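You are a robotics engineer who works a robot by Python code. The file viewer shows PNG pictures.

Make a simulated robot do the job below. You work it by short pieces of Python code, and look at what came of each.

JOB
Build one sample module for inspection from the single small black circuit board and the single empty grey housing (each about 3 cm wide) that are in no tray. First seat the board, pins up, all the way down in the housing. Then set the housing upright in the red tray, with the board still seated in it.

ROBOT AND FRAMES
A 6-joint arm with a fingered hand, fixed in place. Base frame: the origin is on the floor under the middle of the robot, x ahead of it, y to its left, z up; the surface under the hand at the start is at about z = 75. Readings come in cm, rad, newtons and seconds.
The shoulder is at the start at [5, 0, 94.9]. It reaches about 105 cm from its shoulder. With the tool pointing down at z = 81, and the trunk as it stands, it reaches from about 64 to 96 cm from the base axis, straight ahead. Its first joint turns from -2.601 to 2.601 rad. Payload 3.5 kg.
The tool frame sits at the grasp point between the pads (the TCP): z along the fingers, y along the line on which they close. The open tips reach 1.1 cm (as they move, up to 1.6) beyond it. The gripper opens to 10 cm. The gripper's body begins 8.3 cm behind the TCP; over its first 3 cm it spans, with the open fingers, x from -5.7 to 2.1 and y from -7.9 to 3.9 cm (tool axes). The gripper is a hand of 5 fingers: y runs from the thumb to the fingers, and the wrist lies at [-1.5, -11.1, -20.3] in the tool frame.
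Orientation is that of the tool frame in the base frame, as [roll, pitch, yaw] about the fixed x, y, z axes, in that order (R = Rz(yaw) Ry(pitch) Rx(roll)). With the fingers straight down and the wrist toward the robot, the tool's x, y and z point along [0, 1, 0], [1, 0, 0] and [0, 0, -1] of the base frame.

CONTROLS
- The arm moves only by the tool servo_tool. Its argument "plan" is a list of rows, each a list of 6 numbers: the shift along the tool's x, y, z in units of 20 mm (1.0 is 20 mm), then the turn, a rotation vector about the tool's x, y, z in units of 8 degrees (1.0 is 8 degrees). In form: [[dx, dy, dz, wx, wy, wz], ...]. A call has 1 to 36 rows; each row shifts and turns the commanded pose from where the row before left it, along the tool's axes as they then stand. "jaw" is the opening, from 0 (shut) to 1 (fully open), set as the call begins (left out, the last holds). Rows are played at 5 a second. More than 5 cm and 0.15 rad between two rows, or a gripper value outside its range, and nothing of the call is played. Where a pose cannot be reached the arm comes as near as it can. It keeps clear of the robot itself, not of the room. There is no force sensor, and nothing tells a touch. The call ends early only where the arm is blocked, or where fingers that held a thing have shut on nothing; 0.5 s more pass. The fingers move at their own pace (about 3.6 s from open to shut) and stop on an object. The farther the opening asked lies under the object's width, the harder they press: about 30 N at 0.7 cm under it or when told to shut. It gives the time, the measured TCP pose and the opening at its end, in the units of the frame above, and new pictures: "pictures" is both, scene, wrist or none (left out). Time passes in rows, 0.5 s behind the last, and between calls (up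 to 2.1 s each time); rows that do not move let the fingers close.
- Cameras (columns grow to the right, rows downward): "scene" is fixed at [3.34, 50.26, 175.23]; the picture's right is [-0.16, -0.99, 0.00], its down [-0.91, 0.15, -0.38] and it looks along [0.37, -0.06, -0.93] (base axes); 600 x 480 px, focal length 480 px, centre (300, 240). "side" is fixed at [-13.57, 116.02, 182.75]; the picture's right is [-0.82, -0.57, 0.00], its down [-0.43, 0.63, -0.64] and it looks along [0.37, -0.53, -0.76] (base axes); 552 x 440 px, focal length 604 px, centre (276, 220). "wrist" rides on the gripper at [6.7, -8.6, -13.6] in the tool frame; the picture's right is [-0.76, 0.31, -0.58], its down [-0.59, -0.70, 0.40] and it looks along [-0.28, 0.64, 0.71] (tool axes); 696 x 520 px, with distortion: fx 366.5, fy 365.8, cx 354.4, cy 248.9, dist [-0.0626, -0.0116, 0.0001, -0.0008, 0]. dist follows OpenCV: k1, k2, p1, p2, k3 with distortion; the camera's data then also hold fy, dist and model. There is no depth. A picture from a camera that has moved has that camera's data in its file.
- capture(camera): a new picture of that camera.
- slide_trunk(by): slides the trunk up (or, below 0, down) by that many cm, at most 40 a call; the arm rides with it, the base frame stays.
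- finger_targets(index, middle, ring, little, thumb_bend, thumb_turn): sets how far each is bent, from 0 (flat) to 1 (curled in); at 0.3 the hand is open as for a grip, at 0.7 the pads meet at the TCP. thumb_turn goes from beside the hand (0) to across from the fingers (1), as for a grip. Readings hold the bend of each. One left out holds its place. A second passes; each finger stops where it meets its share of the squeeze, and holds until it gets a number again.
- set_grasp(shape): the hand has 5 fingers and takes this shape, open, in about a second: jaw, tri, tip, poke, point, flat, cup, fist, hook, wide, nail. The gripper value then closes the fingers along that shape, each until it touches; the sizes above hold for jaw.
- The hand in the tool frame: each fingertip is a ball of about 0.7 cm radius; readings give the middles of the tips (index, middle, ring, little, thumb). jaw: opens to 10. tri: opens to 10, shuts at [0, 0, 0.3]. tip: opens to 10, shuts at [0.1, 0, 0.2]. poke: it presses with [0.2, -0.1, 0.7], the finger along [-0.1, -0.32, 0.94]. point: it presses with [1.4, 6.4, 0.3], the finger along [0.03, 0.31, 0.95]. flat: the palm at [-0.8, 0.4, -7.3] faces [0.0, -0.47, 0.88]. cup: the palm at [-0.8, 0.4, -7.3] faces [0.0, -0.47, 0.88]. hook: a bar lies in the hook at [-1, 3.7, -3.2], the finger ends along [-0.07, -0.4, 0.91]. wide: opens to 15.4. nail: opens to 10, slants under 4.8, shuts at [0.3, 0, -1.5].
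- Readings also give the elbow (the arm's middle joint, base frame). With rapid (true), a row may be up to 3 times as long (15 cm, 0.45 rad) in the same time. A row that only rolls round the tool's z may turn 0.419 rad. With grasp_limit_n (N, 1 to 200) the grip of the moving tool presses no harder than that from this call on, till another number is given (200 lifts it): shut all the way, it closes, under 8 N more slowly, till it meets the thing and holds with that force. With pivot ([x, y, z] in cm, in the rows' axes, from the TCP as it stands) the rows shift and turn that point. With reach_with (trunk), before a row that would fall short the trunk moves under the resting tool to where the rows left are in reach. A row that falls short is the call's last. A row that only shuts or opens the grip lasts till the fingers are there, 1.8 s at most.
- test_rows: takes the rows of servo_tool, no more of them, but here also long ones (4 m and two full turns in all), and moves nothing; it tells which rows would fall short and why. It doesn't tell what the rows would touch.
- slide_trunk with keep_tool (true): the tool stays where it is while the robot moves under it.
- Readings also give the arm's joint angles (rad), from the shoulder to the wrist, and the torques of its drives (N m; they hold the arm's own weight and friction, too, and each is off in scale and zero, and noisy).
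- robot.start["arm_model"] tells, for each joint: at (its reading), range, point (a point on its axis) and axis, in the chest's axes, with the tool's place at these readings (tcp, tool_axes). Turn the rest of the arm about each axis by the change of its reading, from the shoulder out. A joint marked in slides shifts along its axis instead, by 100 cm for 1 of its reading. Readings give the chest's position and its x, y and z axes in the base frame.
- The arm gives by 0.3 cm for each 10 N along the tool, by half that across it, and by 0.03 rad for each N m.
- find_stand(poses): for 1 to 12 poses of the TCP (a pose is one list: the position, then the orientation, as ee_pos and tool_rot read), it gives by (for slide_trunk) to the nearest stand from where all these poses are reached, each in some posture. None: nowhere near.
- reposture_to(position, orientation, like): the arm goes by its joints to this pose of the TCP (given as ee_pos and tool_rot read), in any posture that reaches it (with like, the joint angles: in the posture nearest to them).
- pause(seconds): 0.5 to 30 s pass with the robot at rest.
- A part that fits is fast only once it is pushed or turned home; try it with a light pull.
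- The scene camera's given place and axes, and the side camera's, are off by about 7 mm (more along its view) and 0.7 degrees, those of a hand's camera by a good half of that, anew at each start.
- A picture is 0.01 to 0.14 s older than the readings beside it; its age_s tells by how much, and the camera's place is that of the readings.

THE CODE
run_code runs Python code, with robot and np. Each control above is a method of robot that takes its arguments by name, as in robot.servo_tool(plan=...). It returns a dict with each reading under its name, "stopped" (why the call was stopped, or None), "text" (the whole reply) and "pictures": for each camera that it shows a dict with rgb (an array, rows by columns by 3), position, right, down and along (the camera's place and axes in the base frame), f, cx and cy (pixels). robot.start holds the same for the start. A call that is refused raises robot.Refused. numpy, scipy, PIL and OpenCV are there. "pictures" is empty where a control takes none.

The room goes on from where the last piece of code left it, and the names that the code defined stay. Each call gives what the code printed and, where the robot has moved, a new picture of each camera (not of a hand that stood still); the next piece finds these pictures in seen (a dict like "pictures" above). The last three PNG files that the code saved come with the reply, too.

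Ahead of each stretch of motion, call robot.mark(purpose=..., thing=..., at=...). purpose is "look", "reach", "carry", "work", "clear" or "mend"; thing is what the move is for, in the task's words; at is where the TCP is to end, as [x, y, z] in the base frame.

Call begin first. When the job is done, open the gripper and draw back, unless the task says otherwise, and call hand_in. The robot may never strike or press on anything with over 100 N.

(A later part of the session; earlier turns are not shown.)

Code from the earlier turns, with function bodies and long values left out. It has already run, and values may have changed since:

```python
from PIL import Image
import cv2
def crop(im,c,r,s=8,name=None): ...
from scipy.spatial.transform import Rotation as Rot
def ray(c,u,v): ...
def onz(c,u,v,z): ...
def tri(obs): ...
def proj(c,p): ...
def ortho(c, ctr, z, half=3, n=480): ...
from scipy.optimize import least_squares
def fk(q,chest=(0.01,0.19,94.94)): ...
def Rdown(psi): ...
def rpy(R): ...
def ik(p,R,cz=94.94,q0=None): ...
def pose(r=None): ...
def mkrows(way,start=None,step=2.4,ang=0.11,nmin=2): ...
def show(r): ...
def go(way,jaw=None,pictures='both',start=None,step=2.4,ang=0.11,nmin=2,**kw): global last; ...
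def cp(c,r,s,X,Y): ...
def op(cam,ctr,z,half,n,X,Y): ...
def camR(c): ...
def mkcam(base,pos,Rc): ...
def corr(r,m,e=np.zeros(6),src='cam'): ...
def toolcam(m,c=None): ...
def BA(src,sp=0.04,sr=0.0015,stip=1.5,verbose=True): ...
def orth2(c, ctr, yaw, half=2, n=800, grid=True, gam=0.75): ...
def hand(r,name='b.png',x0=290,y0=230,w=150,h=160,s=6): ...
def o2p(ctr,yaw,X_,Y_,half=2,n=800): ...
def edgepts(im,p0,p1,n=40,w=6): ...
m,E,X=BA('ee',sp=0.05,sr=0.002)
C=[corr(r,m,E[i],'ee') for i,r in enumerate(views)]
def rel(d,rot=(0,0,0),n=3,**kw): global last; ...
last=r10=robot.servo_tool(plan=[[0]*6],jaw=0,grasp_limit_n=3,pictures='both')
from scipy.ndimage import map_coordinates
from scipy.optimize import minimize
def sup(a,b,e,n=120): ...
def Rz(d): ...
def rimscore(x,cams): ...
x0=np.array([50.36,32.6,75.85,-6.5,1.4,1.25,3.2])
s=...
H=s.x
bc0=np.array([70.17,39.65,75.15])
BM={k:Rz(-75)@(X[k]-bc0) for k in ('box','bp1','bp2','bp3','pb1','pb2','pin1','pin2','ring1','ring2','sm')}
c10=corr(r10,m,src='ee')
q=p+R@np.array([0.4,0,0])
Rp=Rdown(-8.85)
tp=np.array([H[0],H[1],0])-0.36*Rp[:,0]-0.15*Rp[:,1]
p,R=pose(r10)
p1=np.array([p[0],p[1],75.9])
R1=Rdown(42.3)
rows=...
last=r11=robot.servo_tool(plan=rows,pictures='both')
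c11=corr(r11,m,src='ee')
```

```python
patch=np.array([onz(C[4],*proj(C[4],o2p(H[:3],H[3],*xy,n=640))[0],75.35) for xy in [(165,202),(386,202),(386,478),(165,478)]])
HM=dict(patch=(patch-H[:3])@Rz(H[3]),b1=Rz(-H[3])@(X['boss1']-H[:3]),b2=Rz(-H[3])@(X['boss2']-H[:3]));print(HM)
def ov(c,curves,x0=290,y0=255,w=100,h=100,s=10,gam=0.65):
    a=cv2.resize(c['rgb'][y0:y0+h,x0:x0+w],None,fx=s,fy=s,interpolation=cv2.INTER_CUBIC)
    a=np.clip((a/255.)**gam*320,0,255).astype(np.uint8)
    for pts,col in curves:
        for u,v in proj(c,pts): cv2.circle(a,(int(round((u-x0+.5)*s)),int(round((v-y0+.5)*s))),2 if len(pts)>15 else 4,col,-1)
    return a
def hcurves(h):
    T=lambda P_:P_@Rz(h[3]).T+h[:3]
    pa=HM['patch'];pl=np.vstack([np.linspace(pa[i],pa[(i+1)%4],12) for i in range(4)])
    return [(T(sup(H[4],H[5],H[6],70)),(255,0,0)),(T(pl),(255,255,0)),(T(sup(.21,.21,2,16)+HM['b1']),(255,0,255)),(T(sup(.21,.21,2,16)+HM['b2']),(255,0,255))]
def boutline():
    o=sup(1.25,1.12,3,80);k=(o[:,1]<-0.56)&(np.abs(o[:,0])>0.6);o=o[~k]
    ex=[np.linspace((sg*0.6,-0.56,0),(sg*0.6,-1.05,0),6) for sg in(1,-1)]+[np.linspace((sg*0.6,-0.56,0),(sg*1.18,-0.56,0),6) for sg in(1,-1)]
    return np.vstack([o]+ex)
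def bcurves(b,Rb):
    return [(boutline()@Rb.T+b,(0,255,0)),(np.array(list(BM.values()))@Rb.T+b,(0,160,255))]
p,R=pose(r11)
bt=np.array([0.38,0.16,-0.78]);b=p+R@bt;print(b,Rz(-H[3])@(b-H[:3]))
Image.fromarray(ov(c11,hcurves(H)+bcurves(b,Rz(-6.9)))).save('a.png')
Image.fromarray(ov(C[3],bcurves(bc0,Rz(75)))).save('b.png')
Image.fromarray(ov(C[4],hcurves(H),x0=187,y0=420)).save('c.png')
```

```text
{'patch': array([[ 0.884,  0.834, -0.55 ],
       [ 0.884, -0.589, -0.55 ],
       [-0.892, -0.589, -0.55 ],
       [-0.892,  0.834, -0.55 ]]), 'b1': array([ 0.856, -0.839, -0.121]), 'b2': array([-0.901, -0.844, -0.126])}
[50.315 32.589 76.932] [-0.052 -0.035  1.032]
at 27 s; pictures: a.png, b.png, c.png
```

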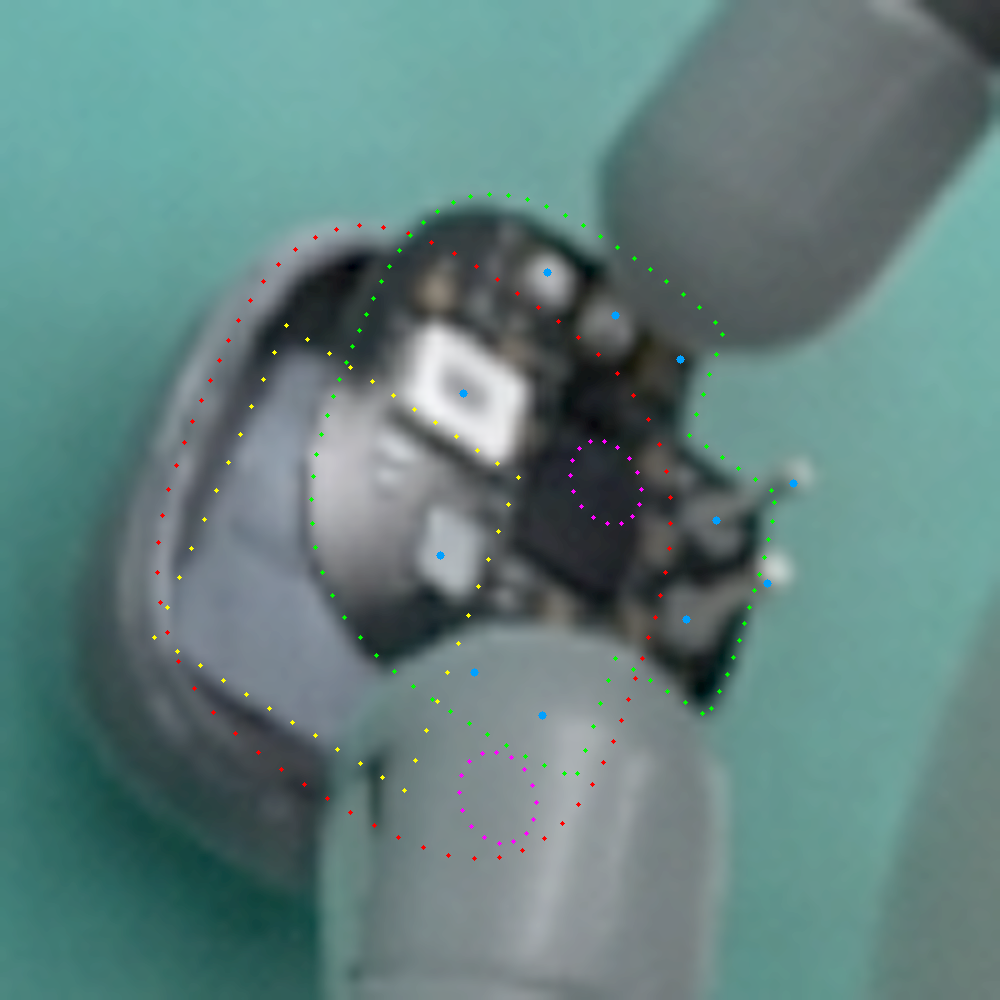

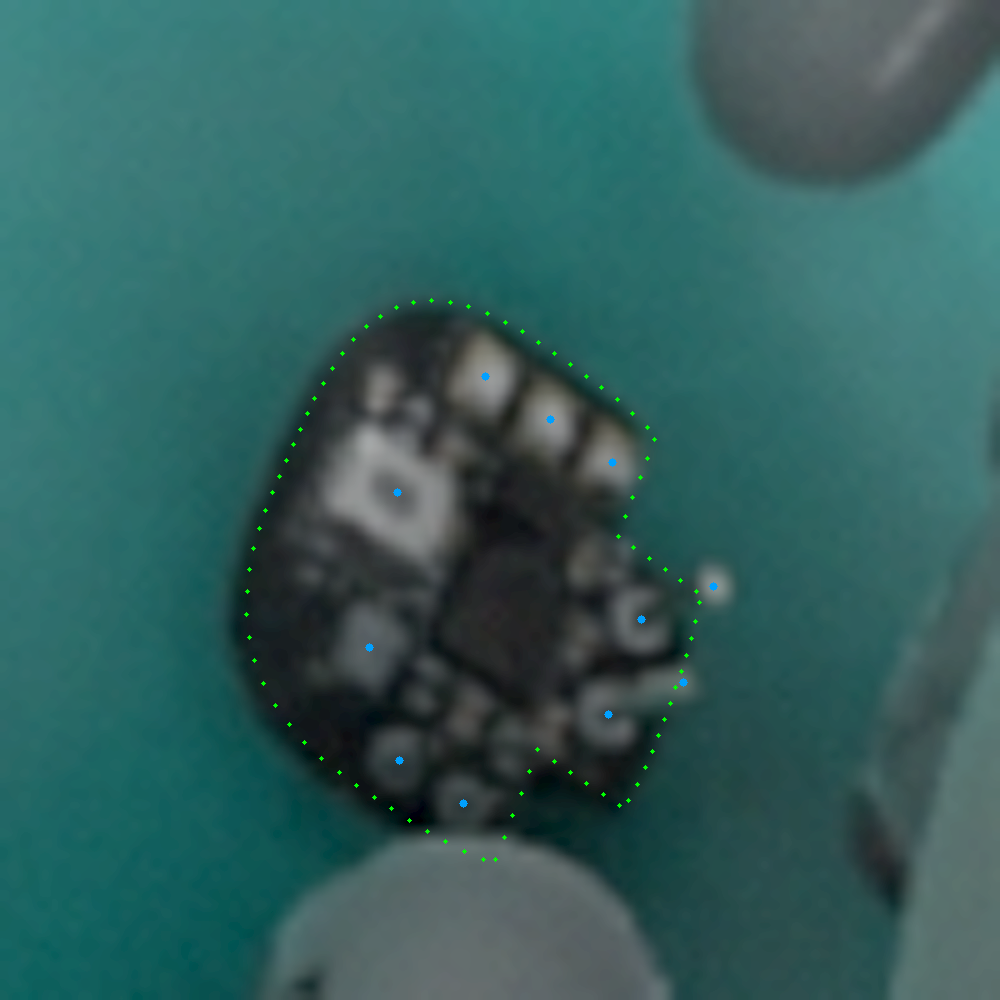

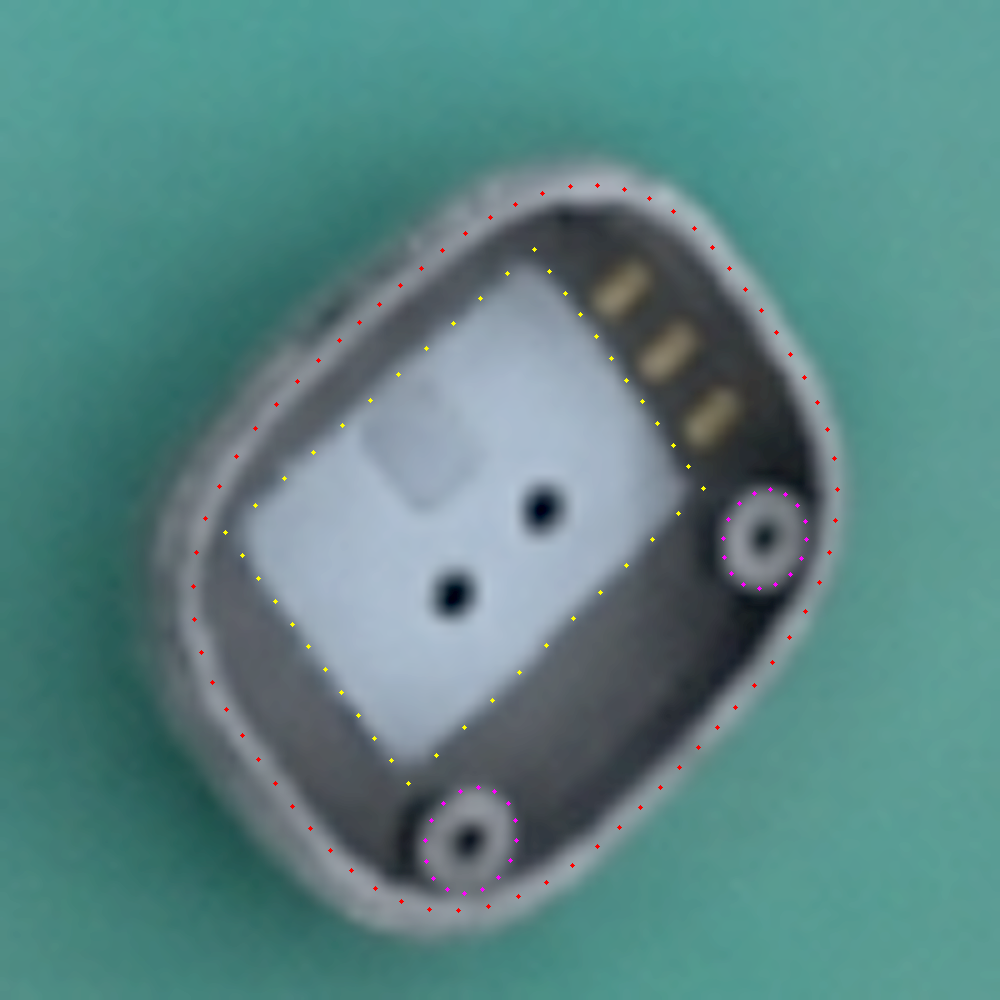

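```python
def fitboard(c,feats,b0,R0,x0=290,y0=255,s=10,sz=0.03,st=0.15):
    ks=list(feats);uv=np.array([(x0+(feats[k][0]+.5)/s-.5,y0+(feats[k][1]+.5)/s-.5) for k in ks]);M=np.array([BM[k] for k in ks])
    def f(x):
        Rb=R0@Rot.from_rotvec(x[3:]).as_matrix()
        return np.r_[((proj(c,M@Rb.T+b0+x[:3])-uv)/0.4).ravel(),x[2]/sz,x[3:5]/st]
    o=least_squares(f,np.zeros(6));print('fit',b0+o.x[:3],np.degrees(o.x[3:]),o.cost)
    return b0+o.x[:3],R0@Rot.from_rotvec(o.x[3:]).as_matrix()
bb,Rb=fitboard(c11,dict(pin1=(797,472),pin2=(772,568),bp3=(550,281),bp2=(608,328),sm=(451,552),box=(466,391),pb1=(712,520),pb2=(684,618)),b,Rz(-6.9))
print(Rz(-H[3])@(bb-H[:3]))
r12=rel((0.04,0.02,0.68))
c12=corr(r12,m,src='ee');p12,R12=pose(r12)
bt=R.T@(bb-p);Rbt=R.T@Rb
Image.fromarray(ov(c12,hcurves(H)+bcurves(p12+R12@bt,R12@Rbt))).save('a.png')
Image.fromarray(ov(c12,[])).save('b.png')
print(Rz(-H[3])@(p12+R12@bt-H[:3]))
```

```text
fit [50.329 32.566 76.917] [-0.581  4.729 -0.709] 8.779374635657808
[-0.035 -0.055  1.017]
stopped None
t 28.2
ee_pos [50.23, 32.35, 75.53]
tool_rot [3.139, -0.001, 1.415]
finger_gap 1.6
bend [0.73, 0.96, 0.98, 1.0, 0.47, 1.0]
fingertips [[0.35, 1.5, -1.38], [-0.93, -1.38, -3.99], [-2.25, -1.81, -4.85], [-3.16, -1.71, -5.58], [0.23, -1.69, -1.52]]
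joint angles [-0.763, 1.129, 0.0, 0.038, -0.705, -0.831, 1.328]
joint torques [0.02, 13.95, -1.07, -11.61, -0.71, 0.18, 0.02]
chest position [0.03, 0.19, 118.02]
[0.081 0.071 0.396]
at 28 s; pictures: scene, wrist, side, a.png, b.png
```

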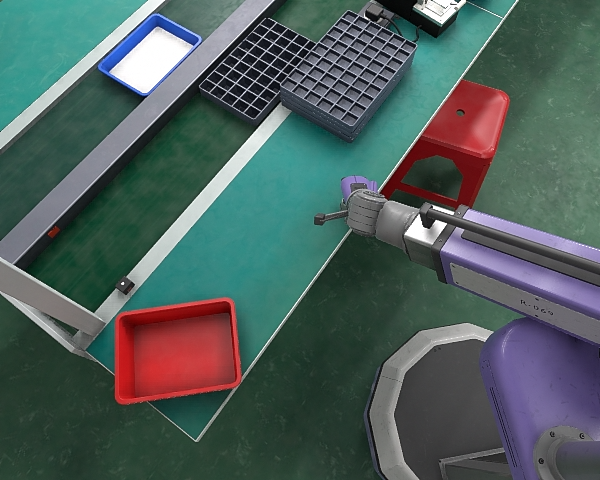

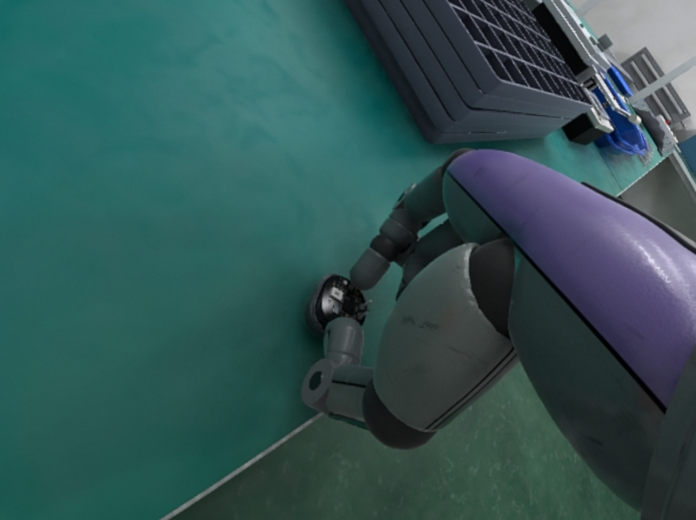

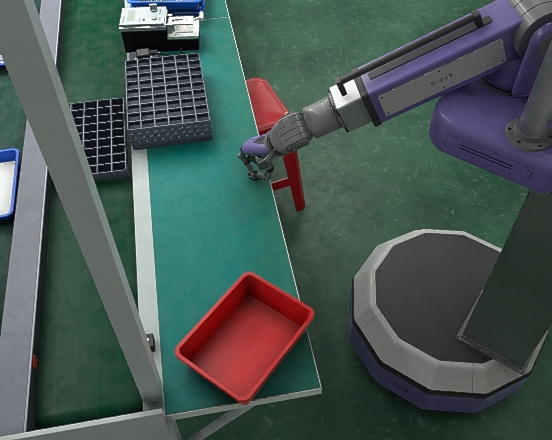

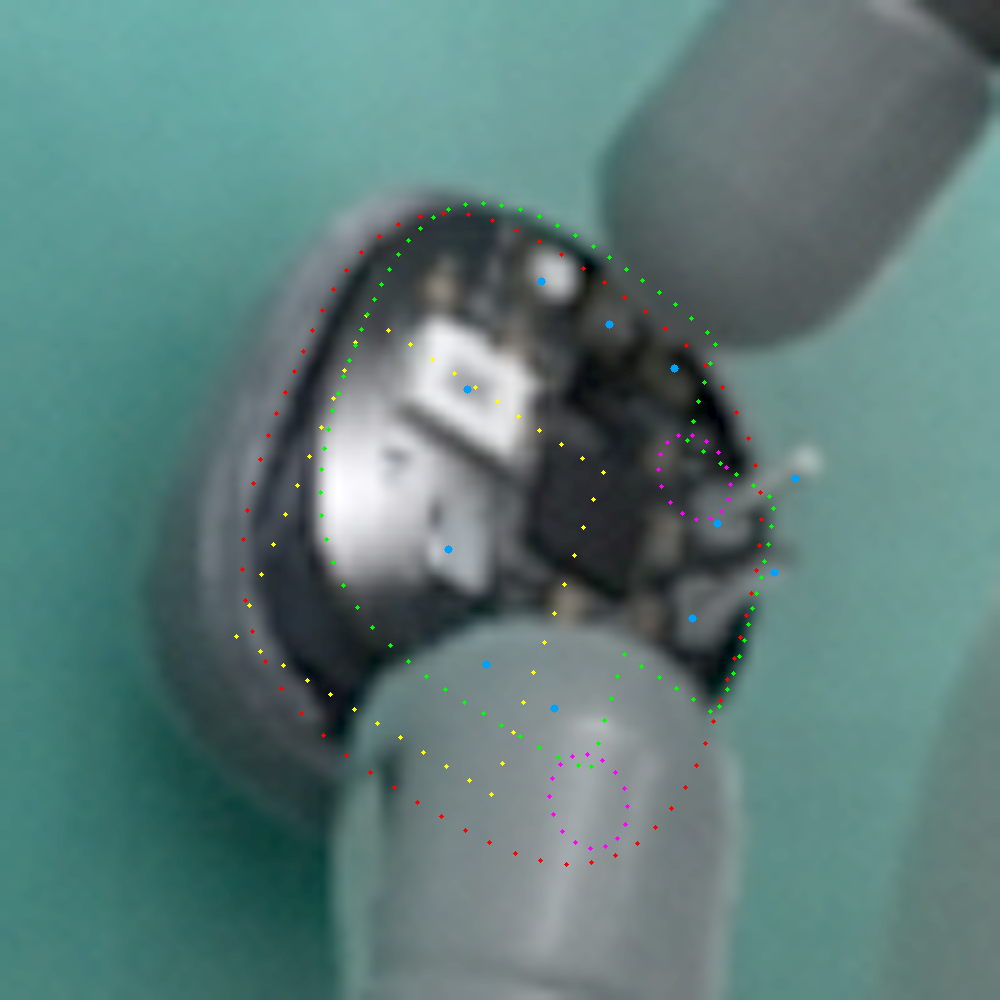

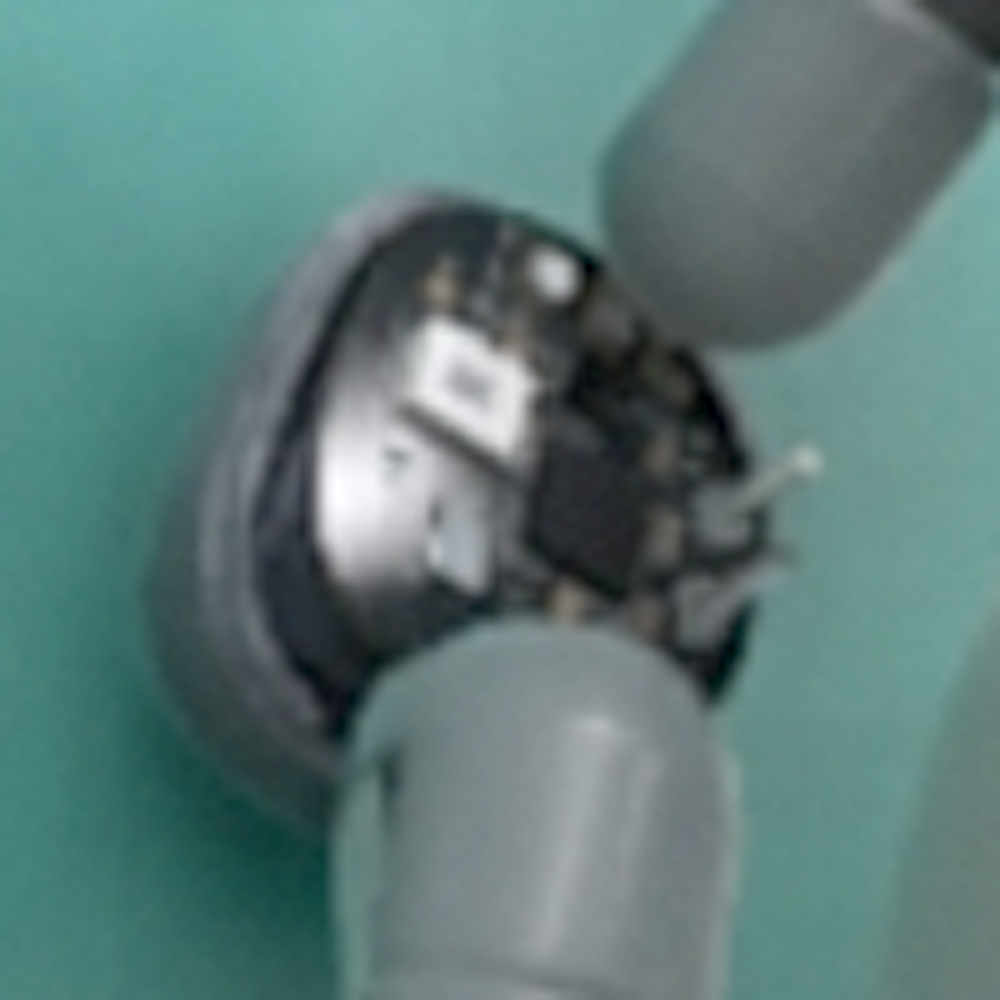

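```python
r13=rel((0.0,0.0,0.14),n=1)
c13=corr(r13,m,src='ee');p13,R13=pose(r13)
Image.fromarray(ov(c13,hcurves(H)+bcurves(p13+R13@bt,R13@Rbt))).save('a.png')
Image.fromarray(ov(c13,[])).save('b.png')
print(Rz(-H[3])@(p13+R13@bt-H[:3]))
```

```text
stopped None
t 28.9
ee_pos [50.31, 32.38, 75.33]
tool_rot [3.139, -0.001, 1.416]
finger_gap 1.6
bend [0.73, 0.96, 0.98, 1.0, 0.47, 1.0]
fingertips [[0.35, 1.5, -1.38], [-0.93, -1.38, -3.99], [-2.25, -1.81, -4.85], [-3.16, -1.71, -5.58], [0.23, -1.69, -1.52]]
joint angles [-0.764, 1.126, 0.0, 0.04, -0.707, -0.829, 1.33]
joint torques [-0.57, 14.32, -1.13, -11.4, -0.54, 0.0, 0.01]
chest position [0.03, 0.19, 118.02]
[0.157 0.11  0.196]
at 29 s; pictures: scene, wrist, side, a.png, b.png
```

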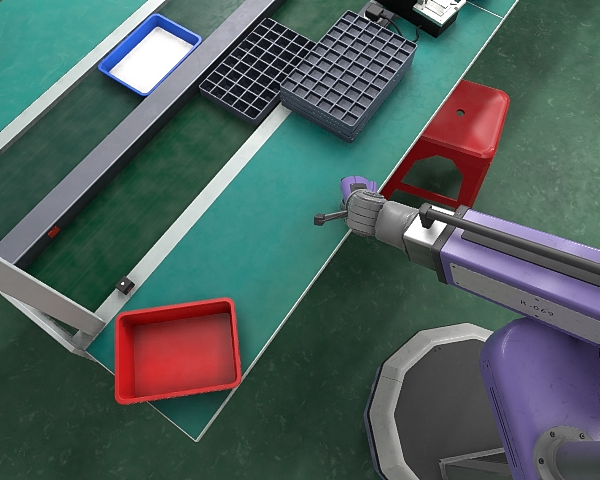

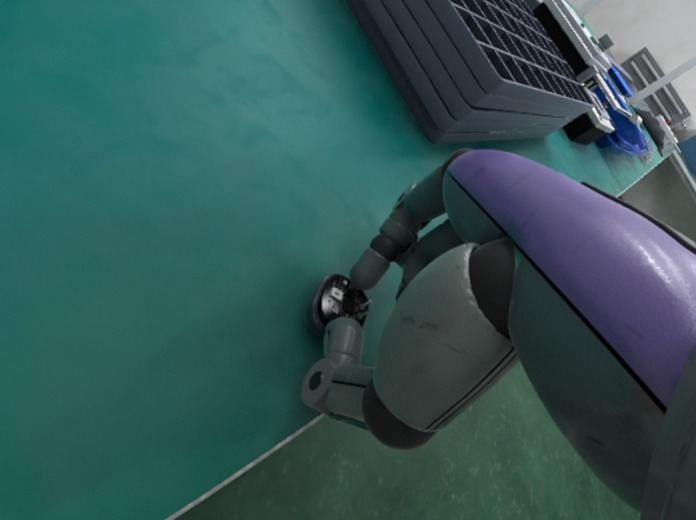

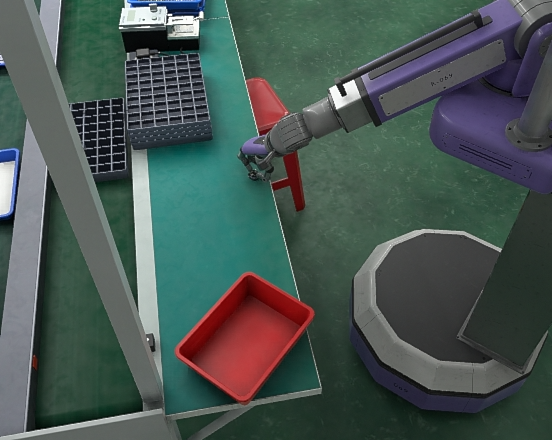

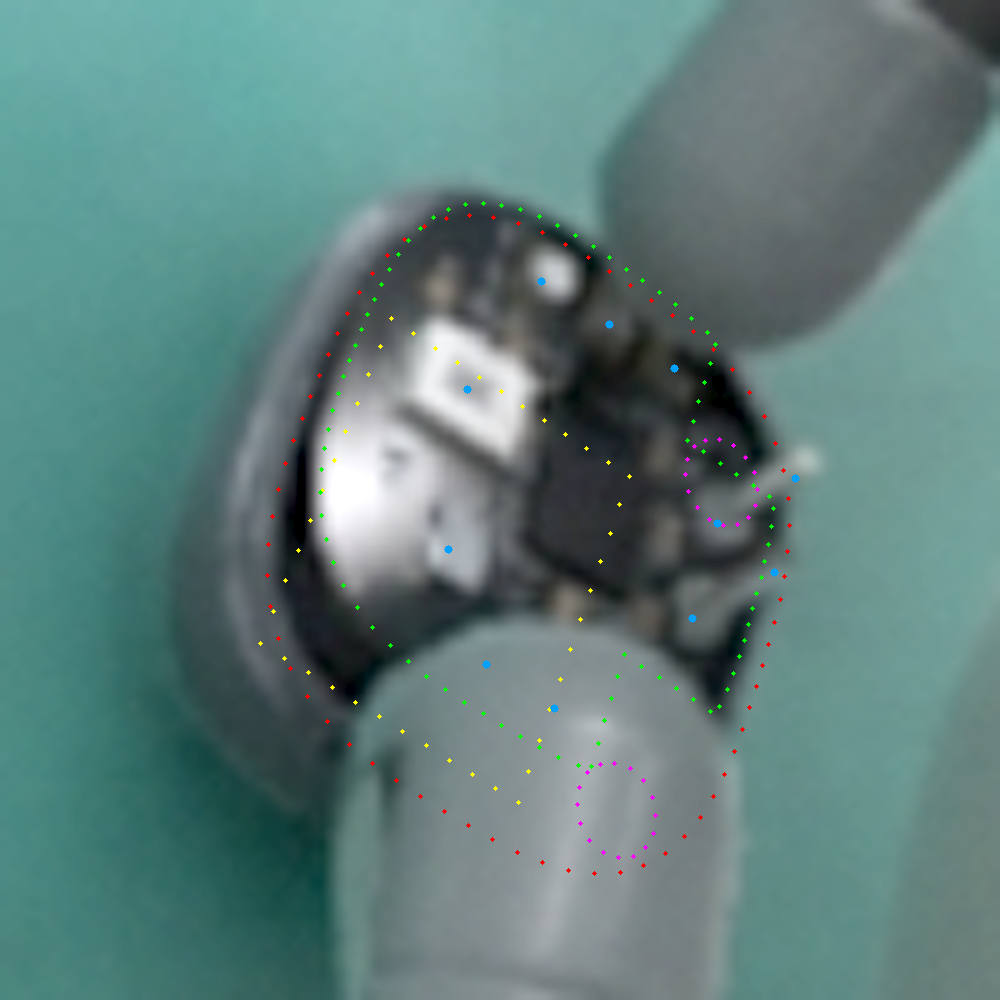

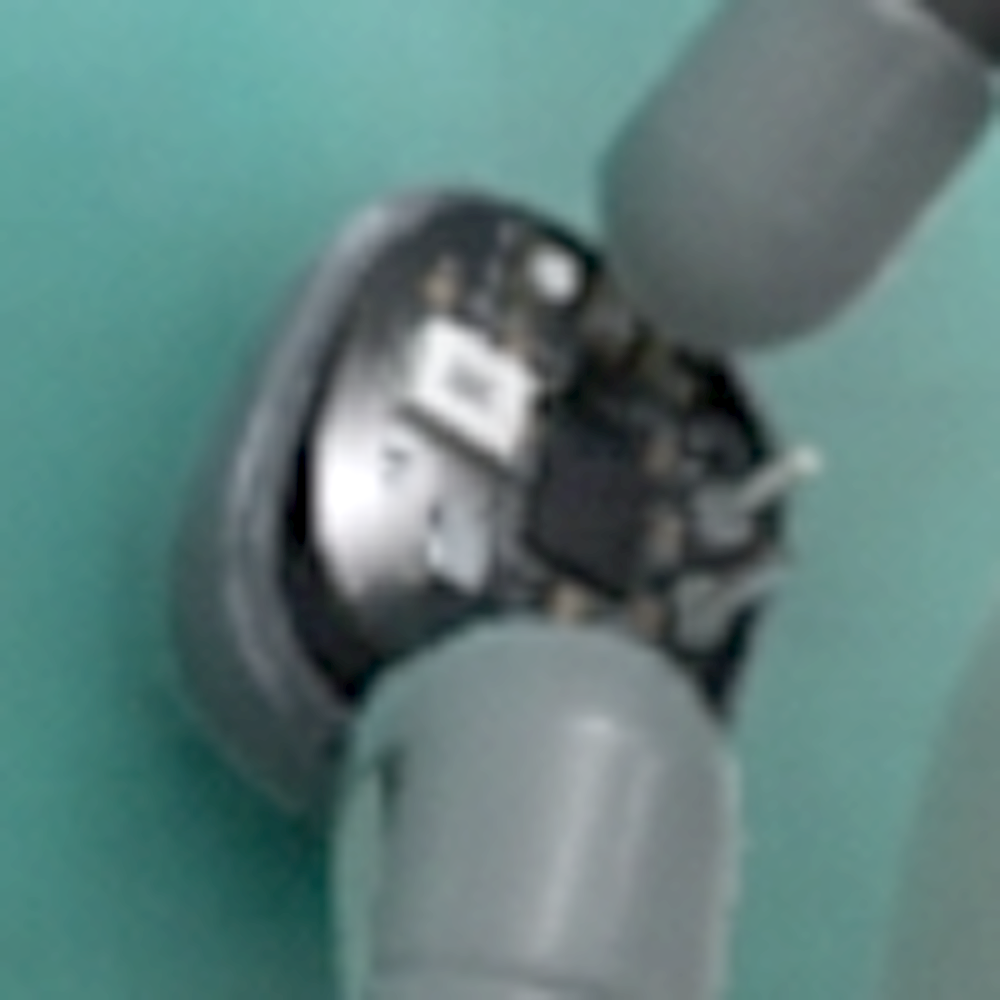

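```python
def chroma(c,x0=290,y0=255,w=100,h=100,s=6):
    a=c['rgb'][y0:y0+h,x0:x0+w].astype(np.float32);a=cv2.GaussianBlur(a,(0,0),0.6)
    q=(a[...,1]-a[...,0]);q=cv2.resize(q,None,fx=s,fy=s,interpolation=cv2.INTER_CUBIC)
    return np.clip((q+3)*10,0,255).astype(np.uint8)
Image.fromarray(np.hstack([chroma(c) for c in (c11,c12,c13)])).save('a.png')
Image.fromarray(np.dstack([chroma(c12,s=10),chroma(c13,s=10),chroma(c13,s=10)])).save('b.png')
Image.fromarray(np.hstack([ov(c,[],s=6,gam=0.5) for c in (c11,c12,c13)])).save('c.png')
for r,c in((r11,c11),(r12,c12),(r13,c13)):
    e=edgepts(c['rgb'],(170,512),(300,424),n=10,w=10)
    g=c['rgb'][...,0].astype(float)
    vs=[]
    for u in (180,220,260,295):
        v0=int(512-(u-170)*88/130);col=g[v0-14:v0+12,u];w_=np.clip(col-col.max()*0.7,0,None);vs.append(v0-14+(w_*np.arange(len(col))).sum()/w_.sum())
    pf,Rf=fk(r['joint angles'],r['chest position'])
    print(np.array(vs),pf,r['ee_pos'],c['position'],r['pictures']['wrist']['position'])
```

```text
[501.9   475.483 448.9   425.409] [50.157 32.312 76.376] [50.1, 32.24, 76.15] [42.766 39.516 89.552] [42.6  40.23 89.78]
[508.609 482.455 455.427 431.402] [50.147 32.309 75.716] [50.23, 32.35, 75.53] [42.9   39.652 88.92 ] [42.62 40.23 89.01]
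[511.793 485.475 458.259 434.073] [50.197 32.423 75.489] [50.31, 32.38, 75.33] [42.973 39.675 88.72 ] [42.72 40.3  89.12]
at 29 s; pictures: a.png, b.png, c.png
```

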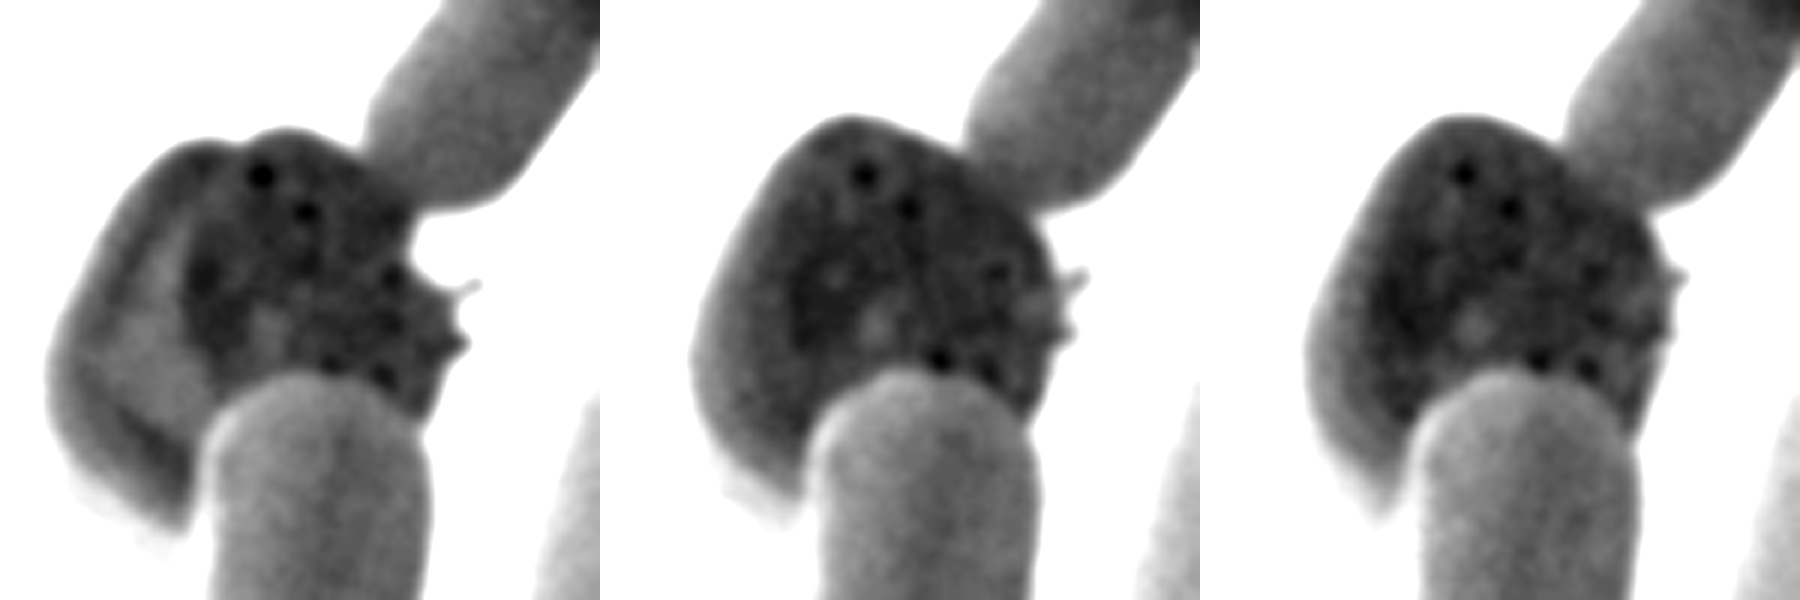

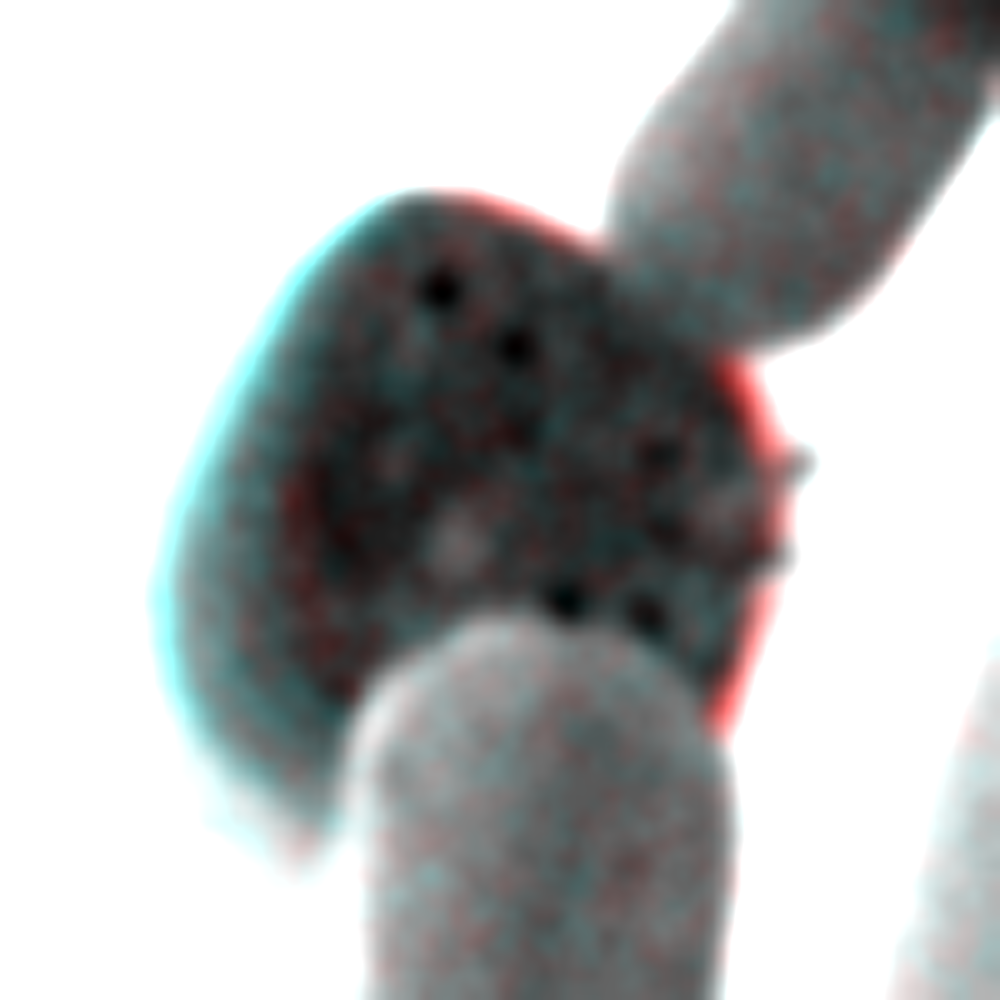

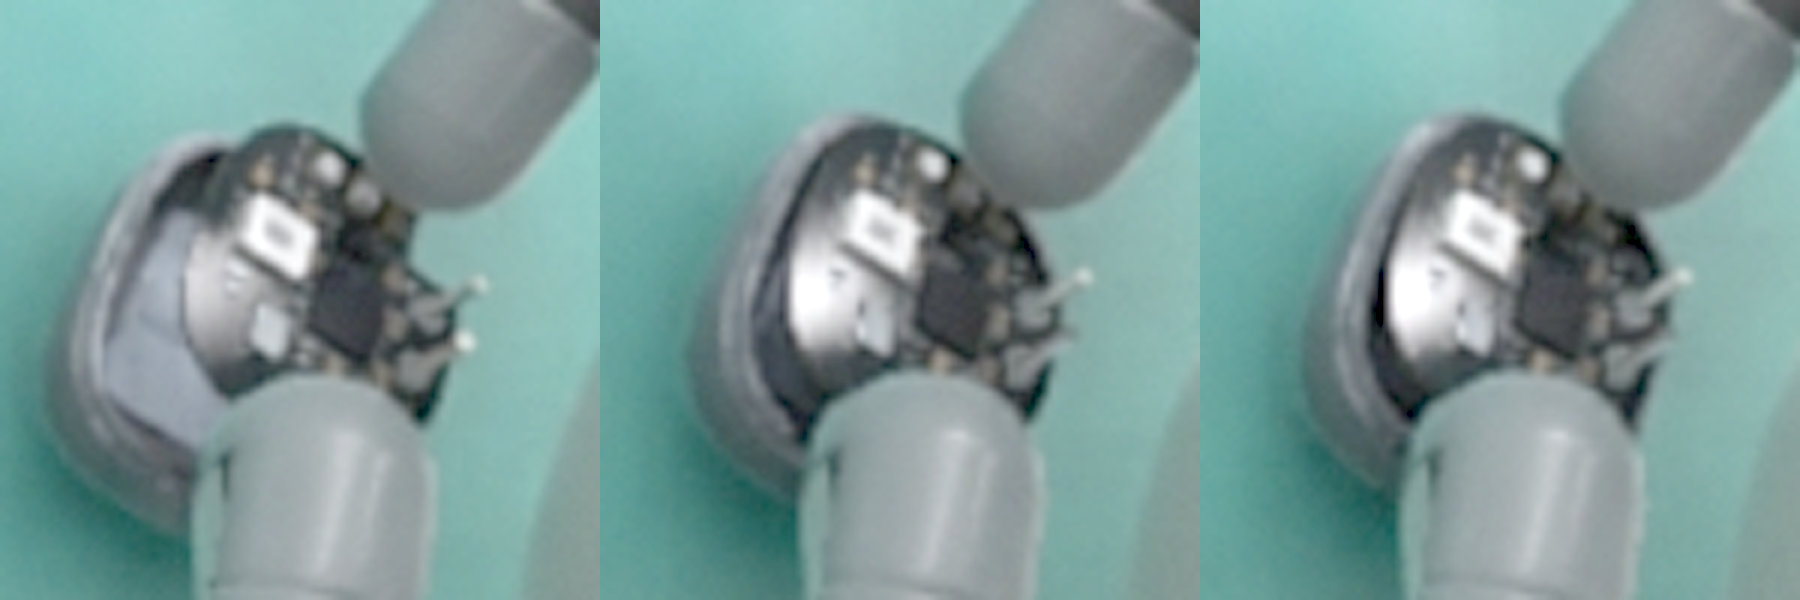

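```python
r14=rel((-0.02,-0.04,0.04),n=1)
c14=corr(r14,m,src='ee');p14,R14=pose(r14)
Image.fromarray(ov(c14,hcurves(H)+bcurves(p14+R14@bt,R14@Rbt))).save('a.png')
Image.fromarray(ov(c14,[],gam=0.5)).save('b.png')
Image.fromarray(np.dstack([chroma(c13,s=10),chroma(c14,s=10),chroma(c14,s=10)])).save('c.png')
print(Rz(-H[3])@(p14+R14@bt-H[:3]))
```

```text
stopped None
t 29.5
ee_pos [49.95, 32.47, 75.29]
tool_rot [3.139, -0.001, 1.416]
finger_gap 1.61
bend [0.73, 0.96, 0.98, 1.0, 0.47, 1.0]
fingertips [[0.35, 1.5, -1.38], [-0.93, -1.38, -3.99], [-2.25, -1.81, -4.85], [-3.16, -1.71, -5.58], [0.23, -1.69, -1.52]]
joint angles [-0.766, 1.124, 0.0, 0.038, -0.709, -0.829, 1.333]
joint torques [-0.4, 13.48, -1.07, -10.78, -0.68, 0.12, 0.02]
chest position [0.03, 0.19, 118.02]
[-0.211  0.157  0.156]
at 30 s; pictures: scene, wrist, side, a.png, b.png, c.png
```

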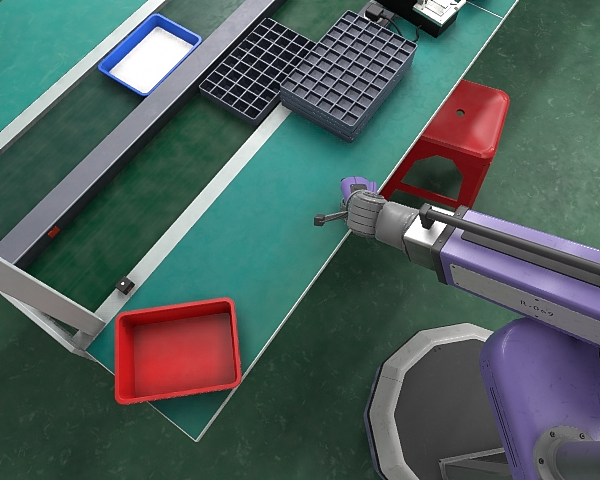

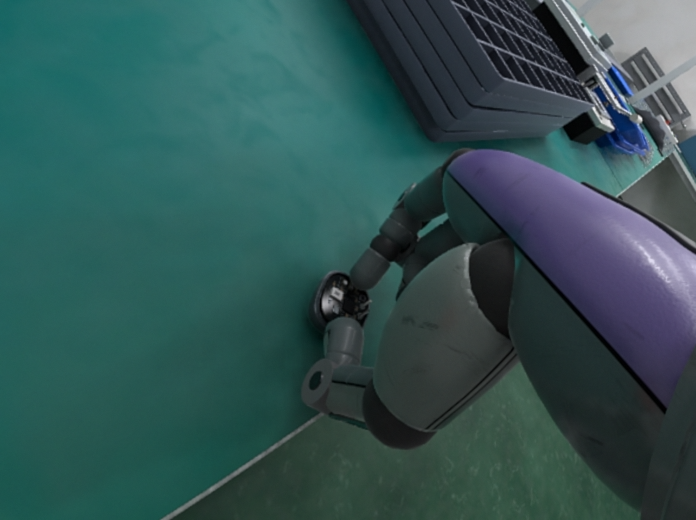

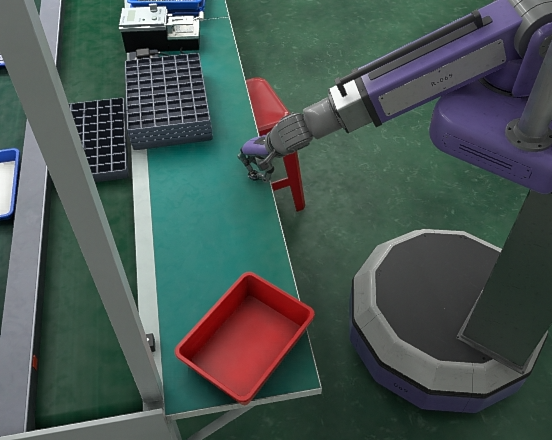

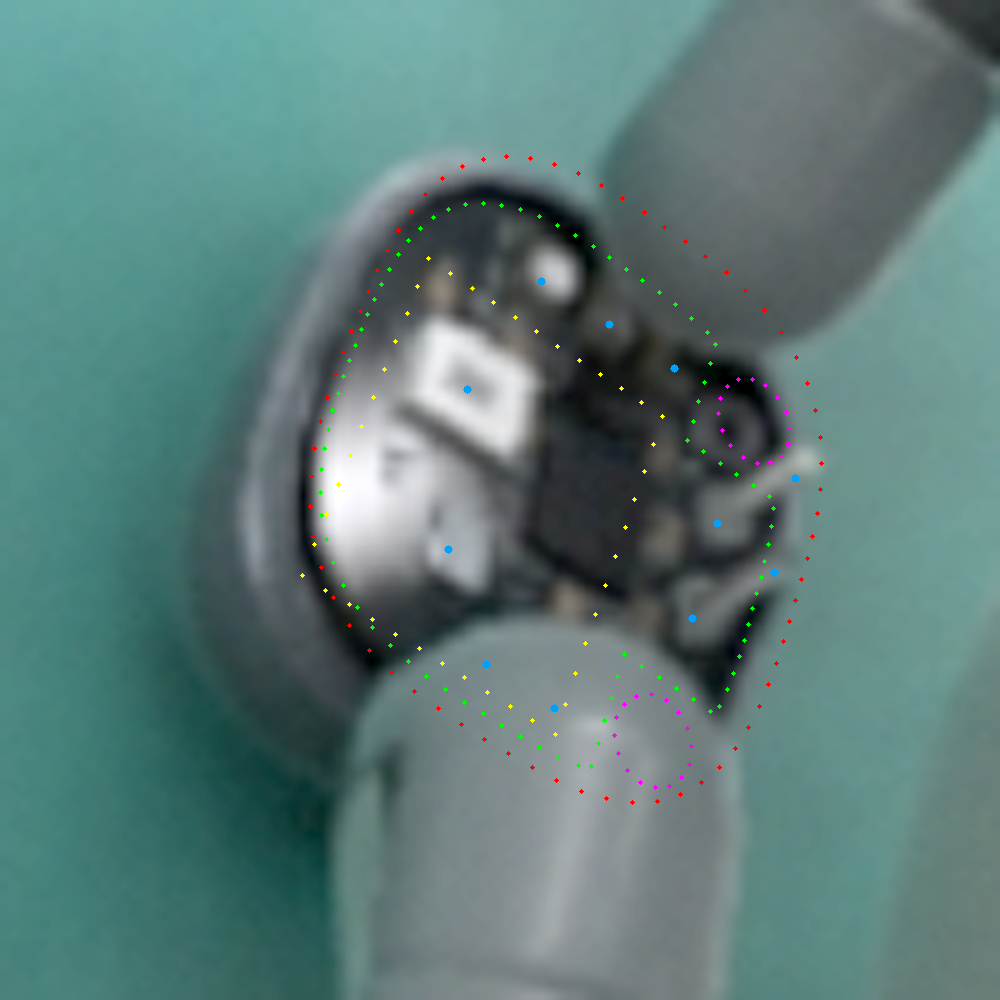

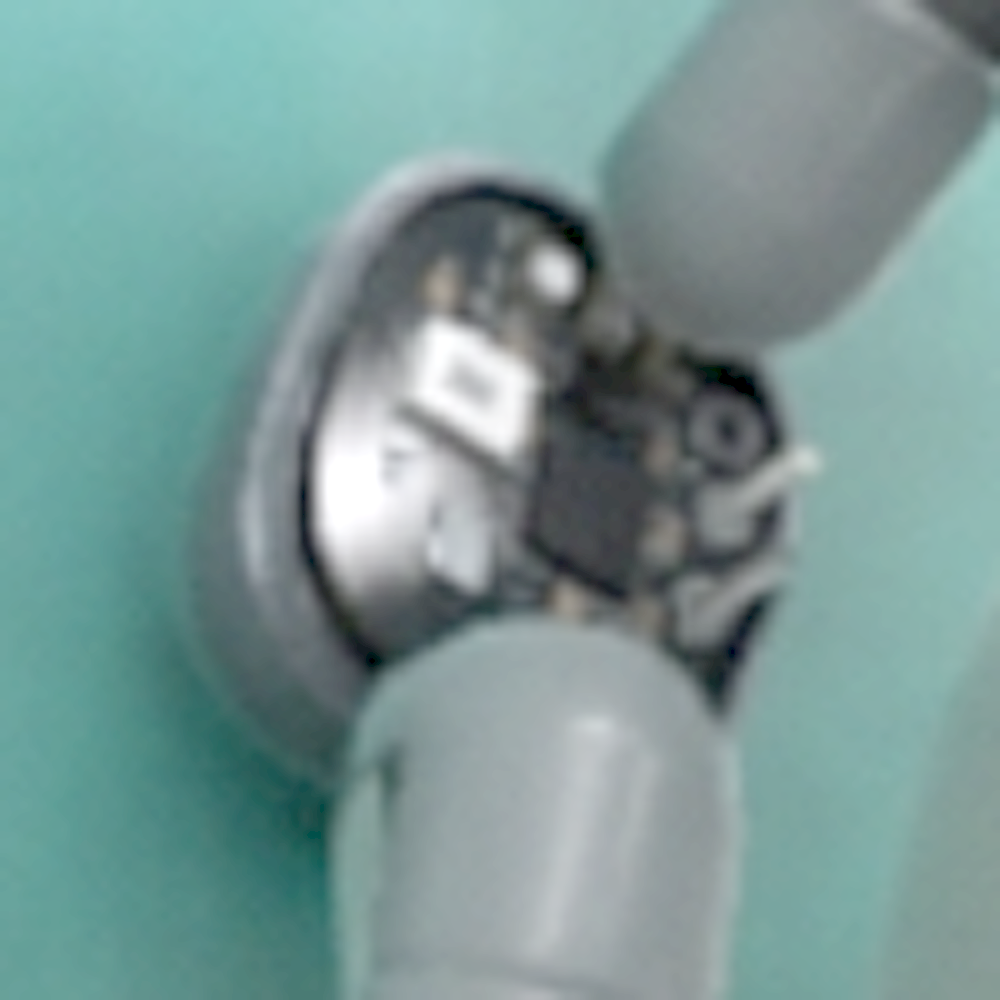

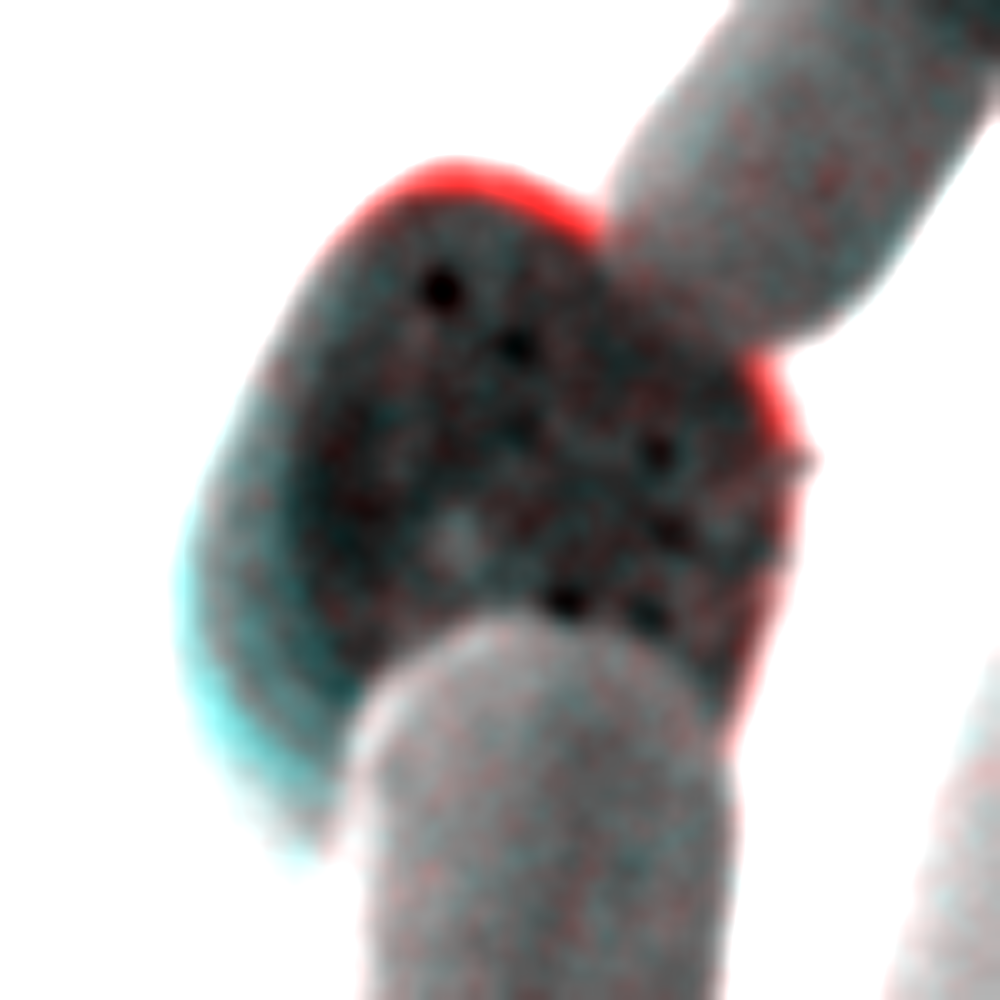

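```python
r15=rel((0.0,0.11,0.0),n=1)
c15=corr(r15,m,src='ee');p15,R15=pose(r15)
Image.fromarray(ov(c15,[],gam=0.5)).save('b.png')
Image.fromarray(np.dstack([chroma(c13,s=10),chroma(c15,s=10),chroma(c15,s=10)])).save('c.png')
print(Rz(-H[3])@(p15+R15@bt-H[:3]))
```

```text
stopped None
t 29.9
ee_pos [50.22, 32.36, 75.35]
tool_rot [3.139, -0.001, 1.415]
finger_gap 1.61
bend [0.73, 0.96, 0.98, 1.0, 0.47, 1.0]
fingertips [[0.27, 1.56, -1.42], [-0.93, -1.38, -3.99], [-2.25, -1.81, -4.85], [-3.16, -1.71, -5.58], [0.23, -1.69, -1.52]]
joint angles [-0.763, 1.126, 0.0, 0.04, -0.707, -0.829, 1.33]
joint torques [0.16, 14.79, -1.1, -11.31, -0.58, 0.15, -0.07]
chest position [0.03, 0.19, 118.02]
[0.07  0.08  0.216]
at 30 s; pictures: scene, wrist, side, b.png, c.png
```

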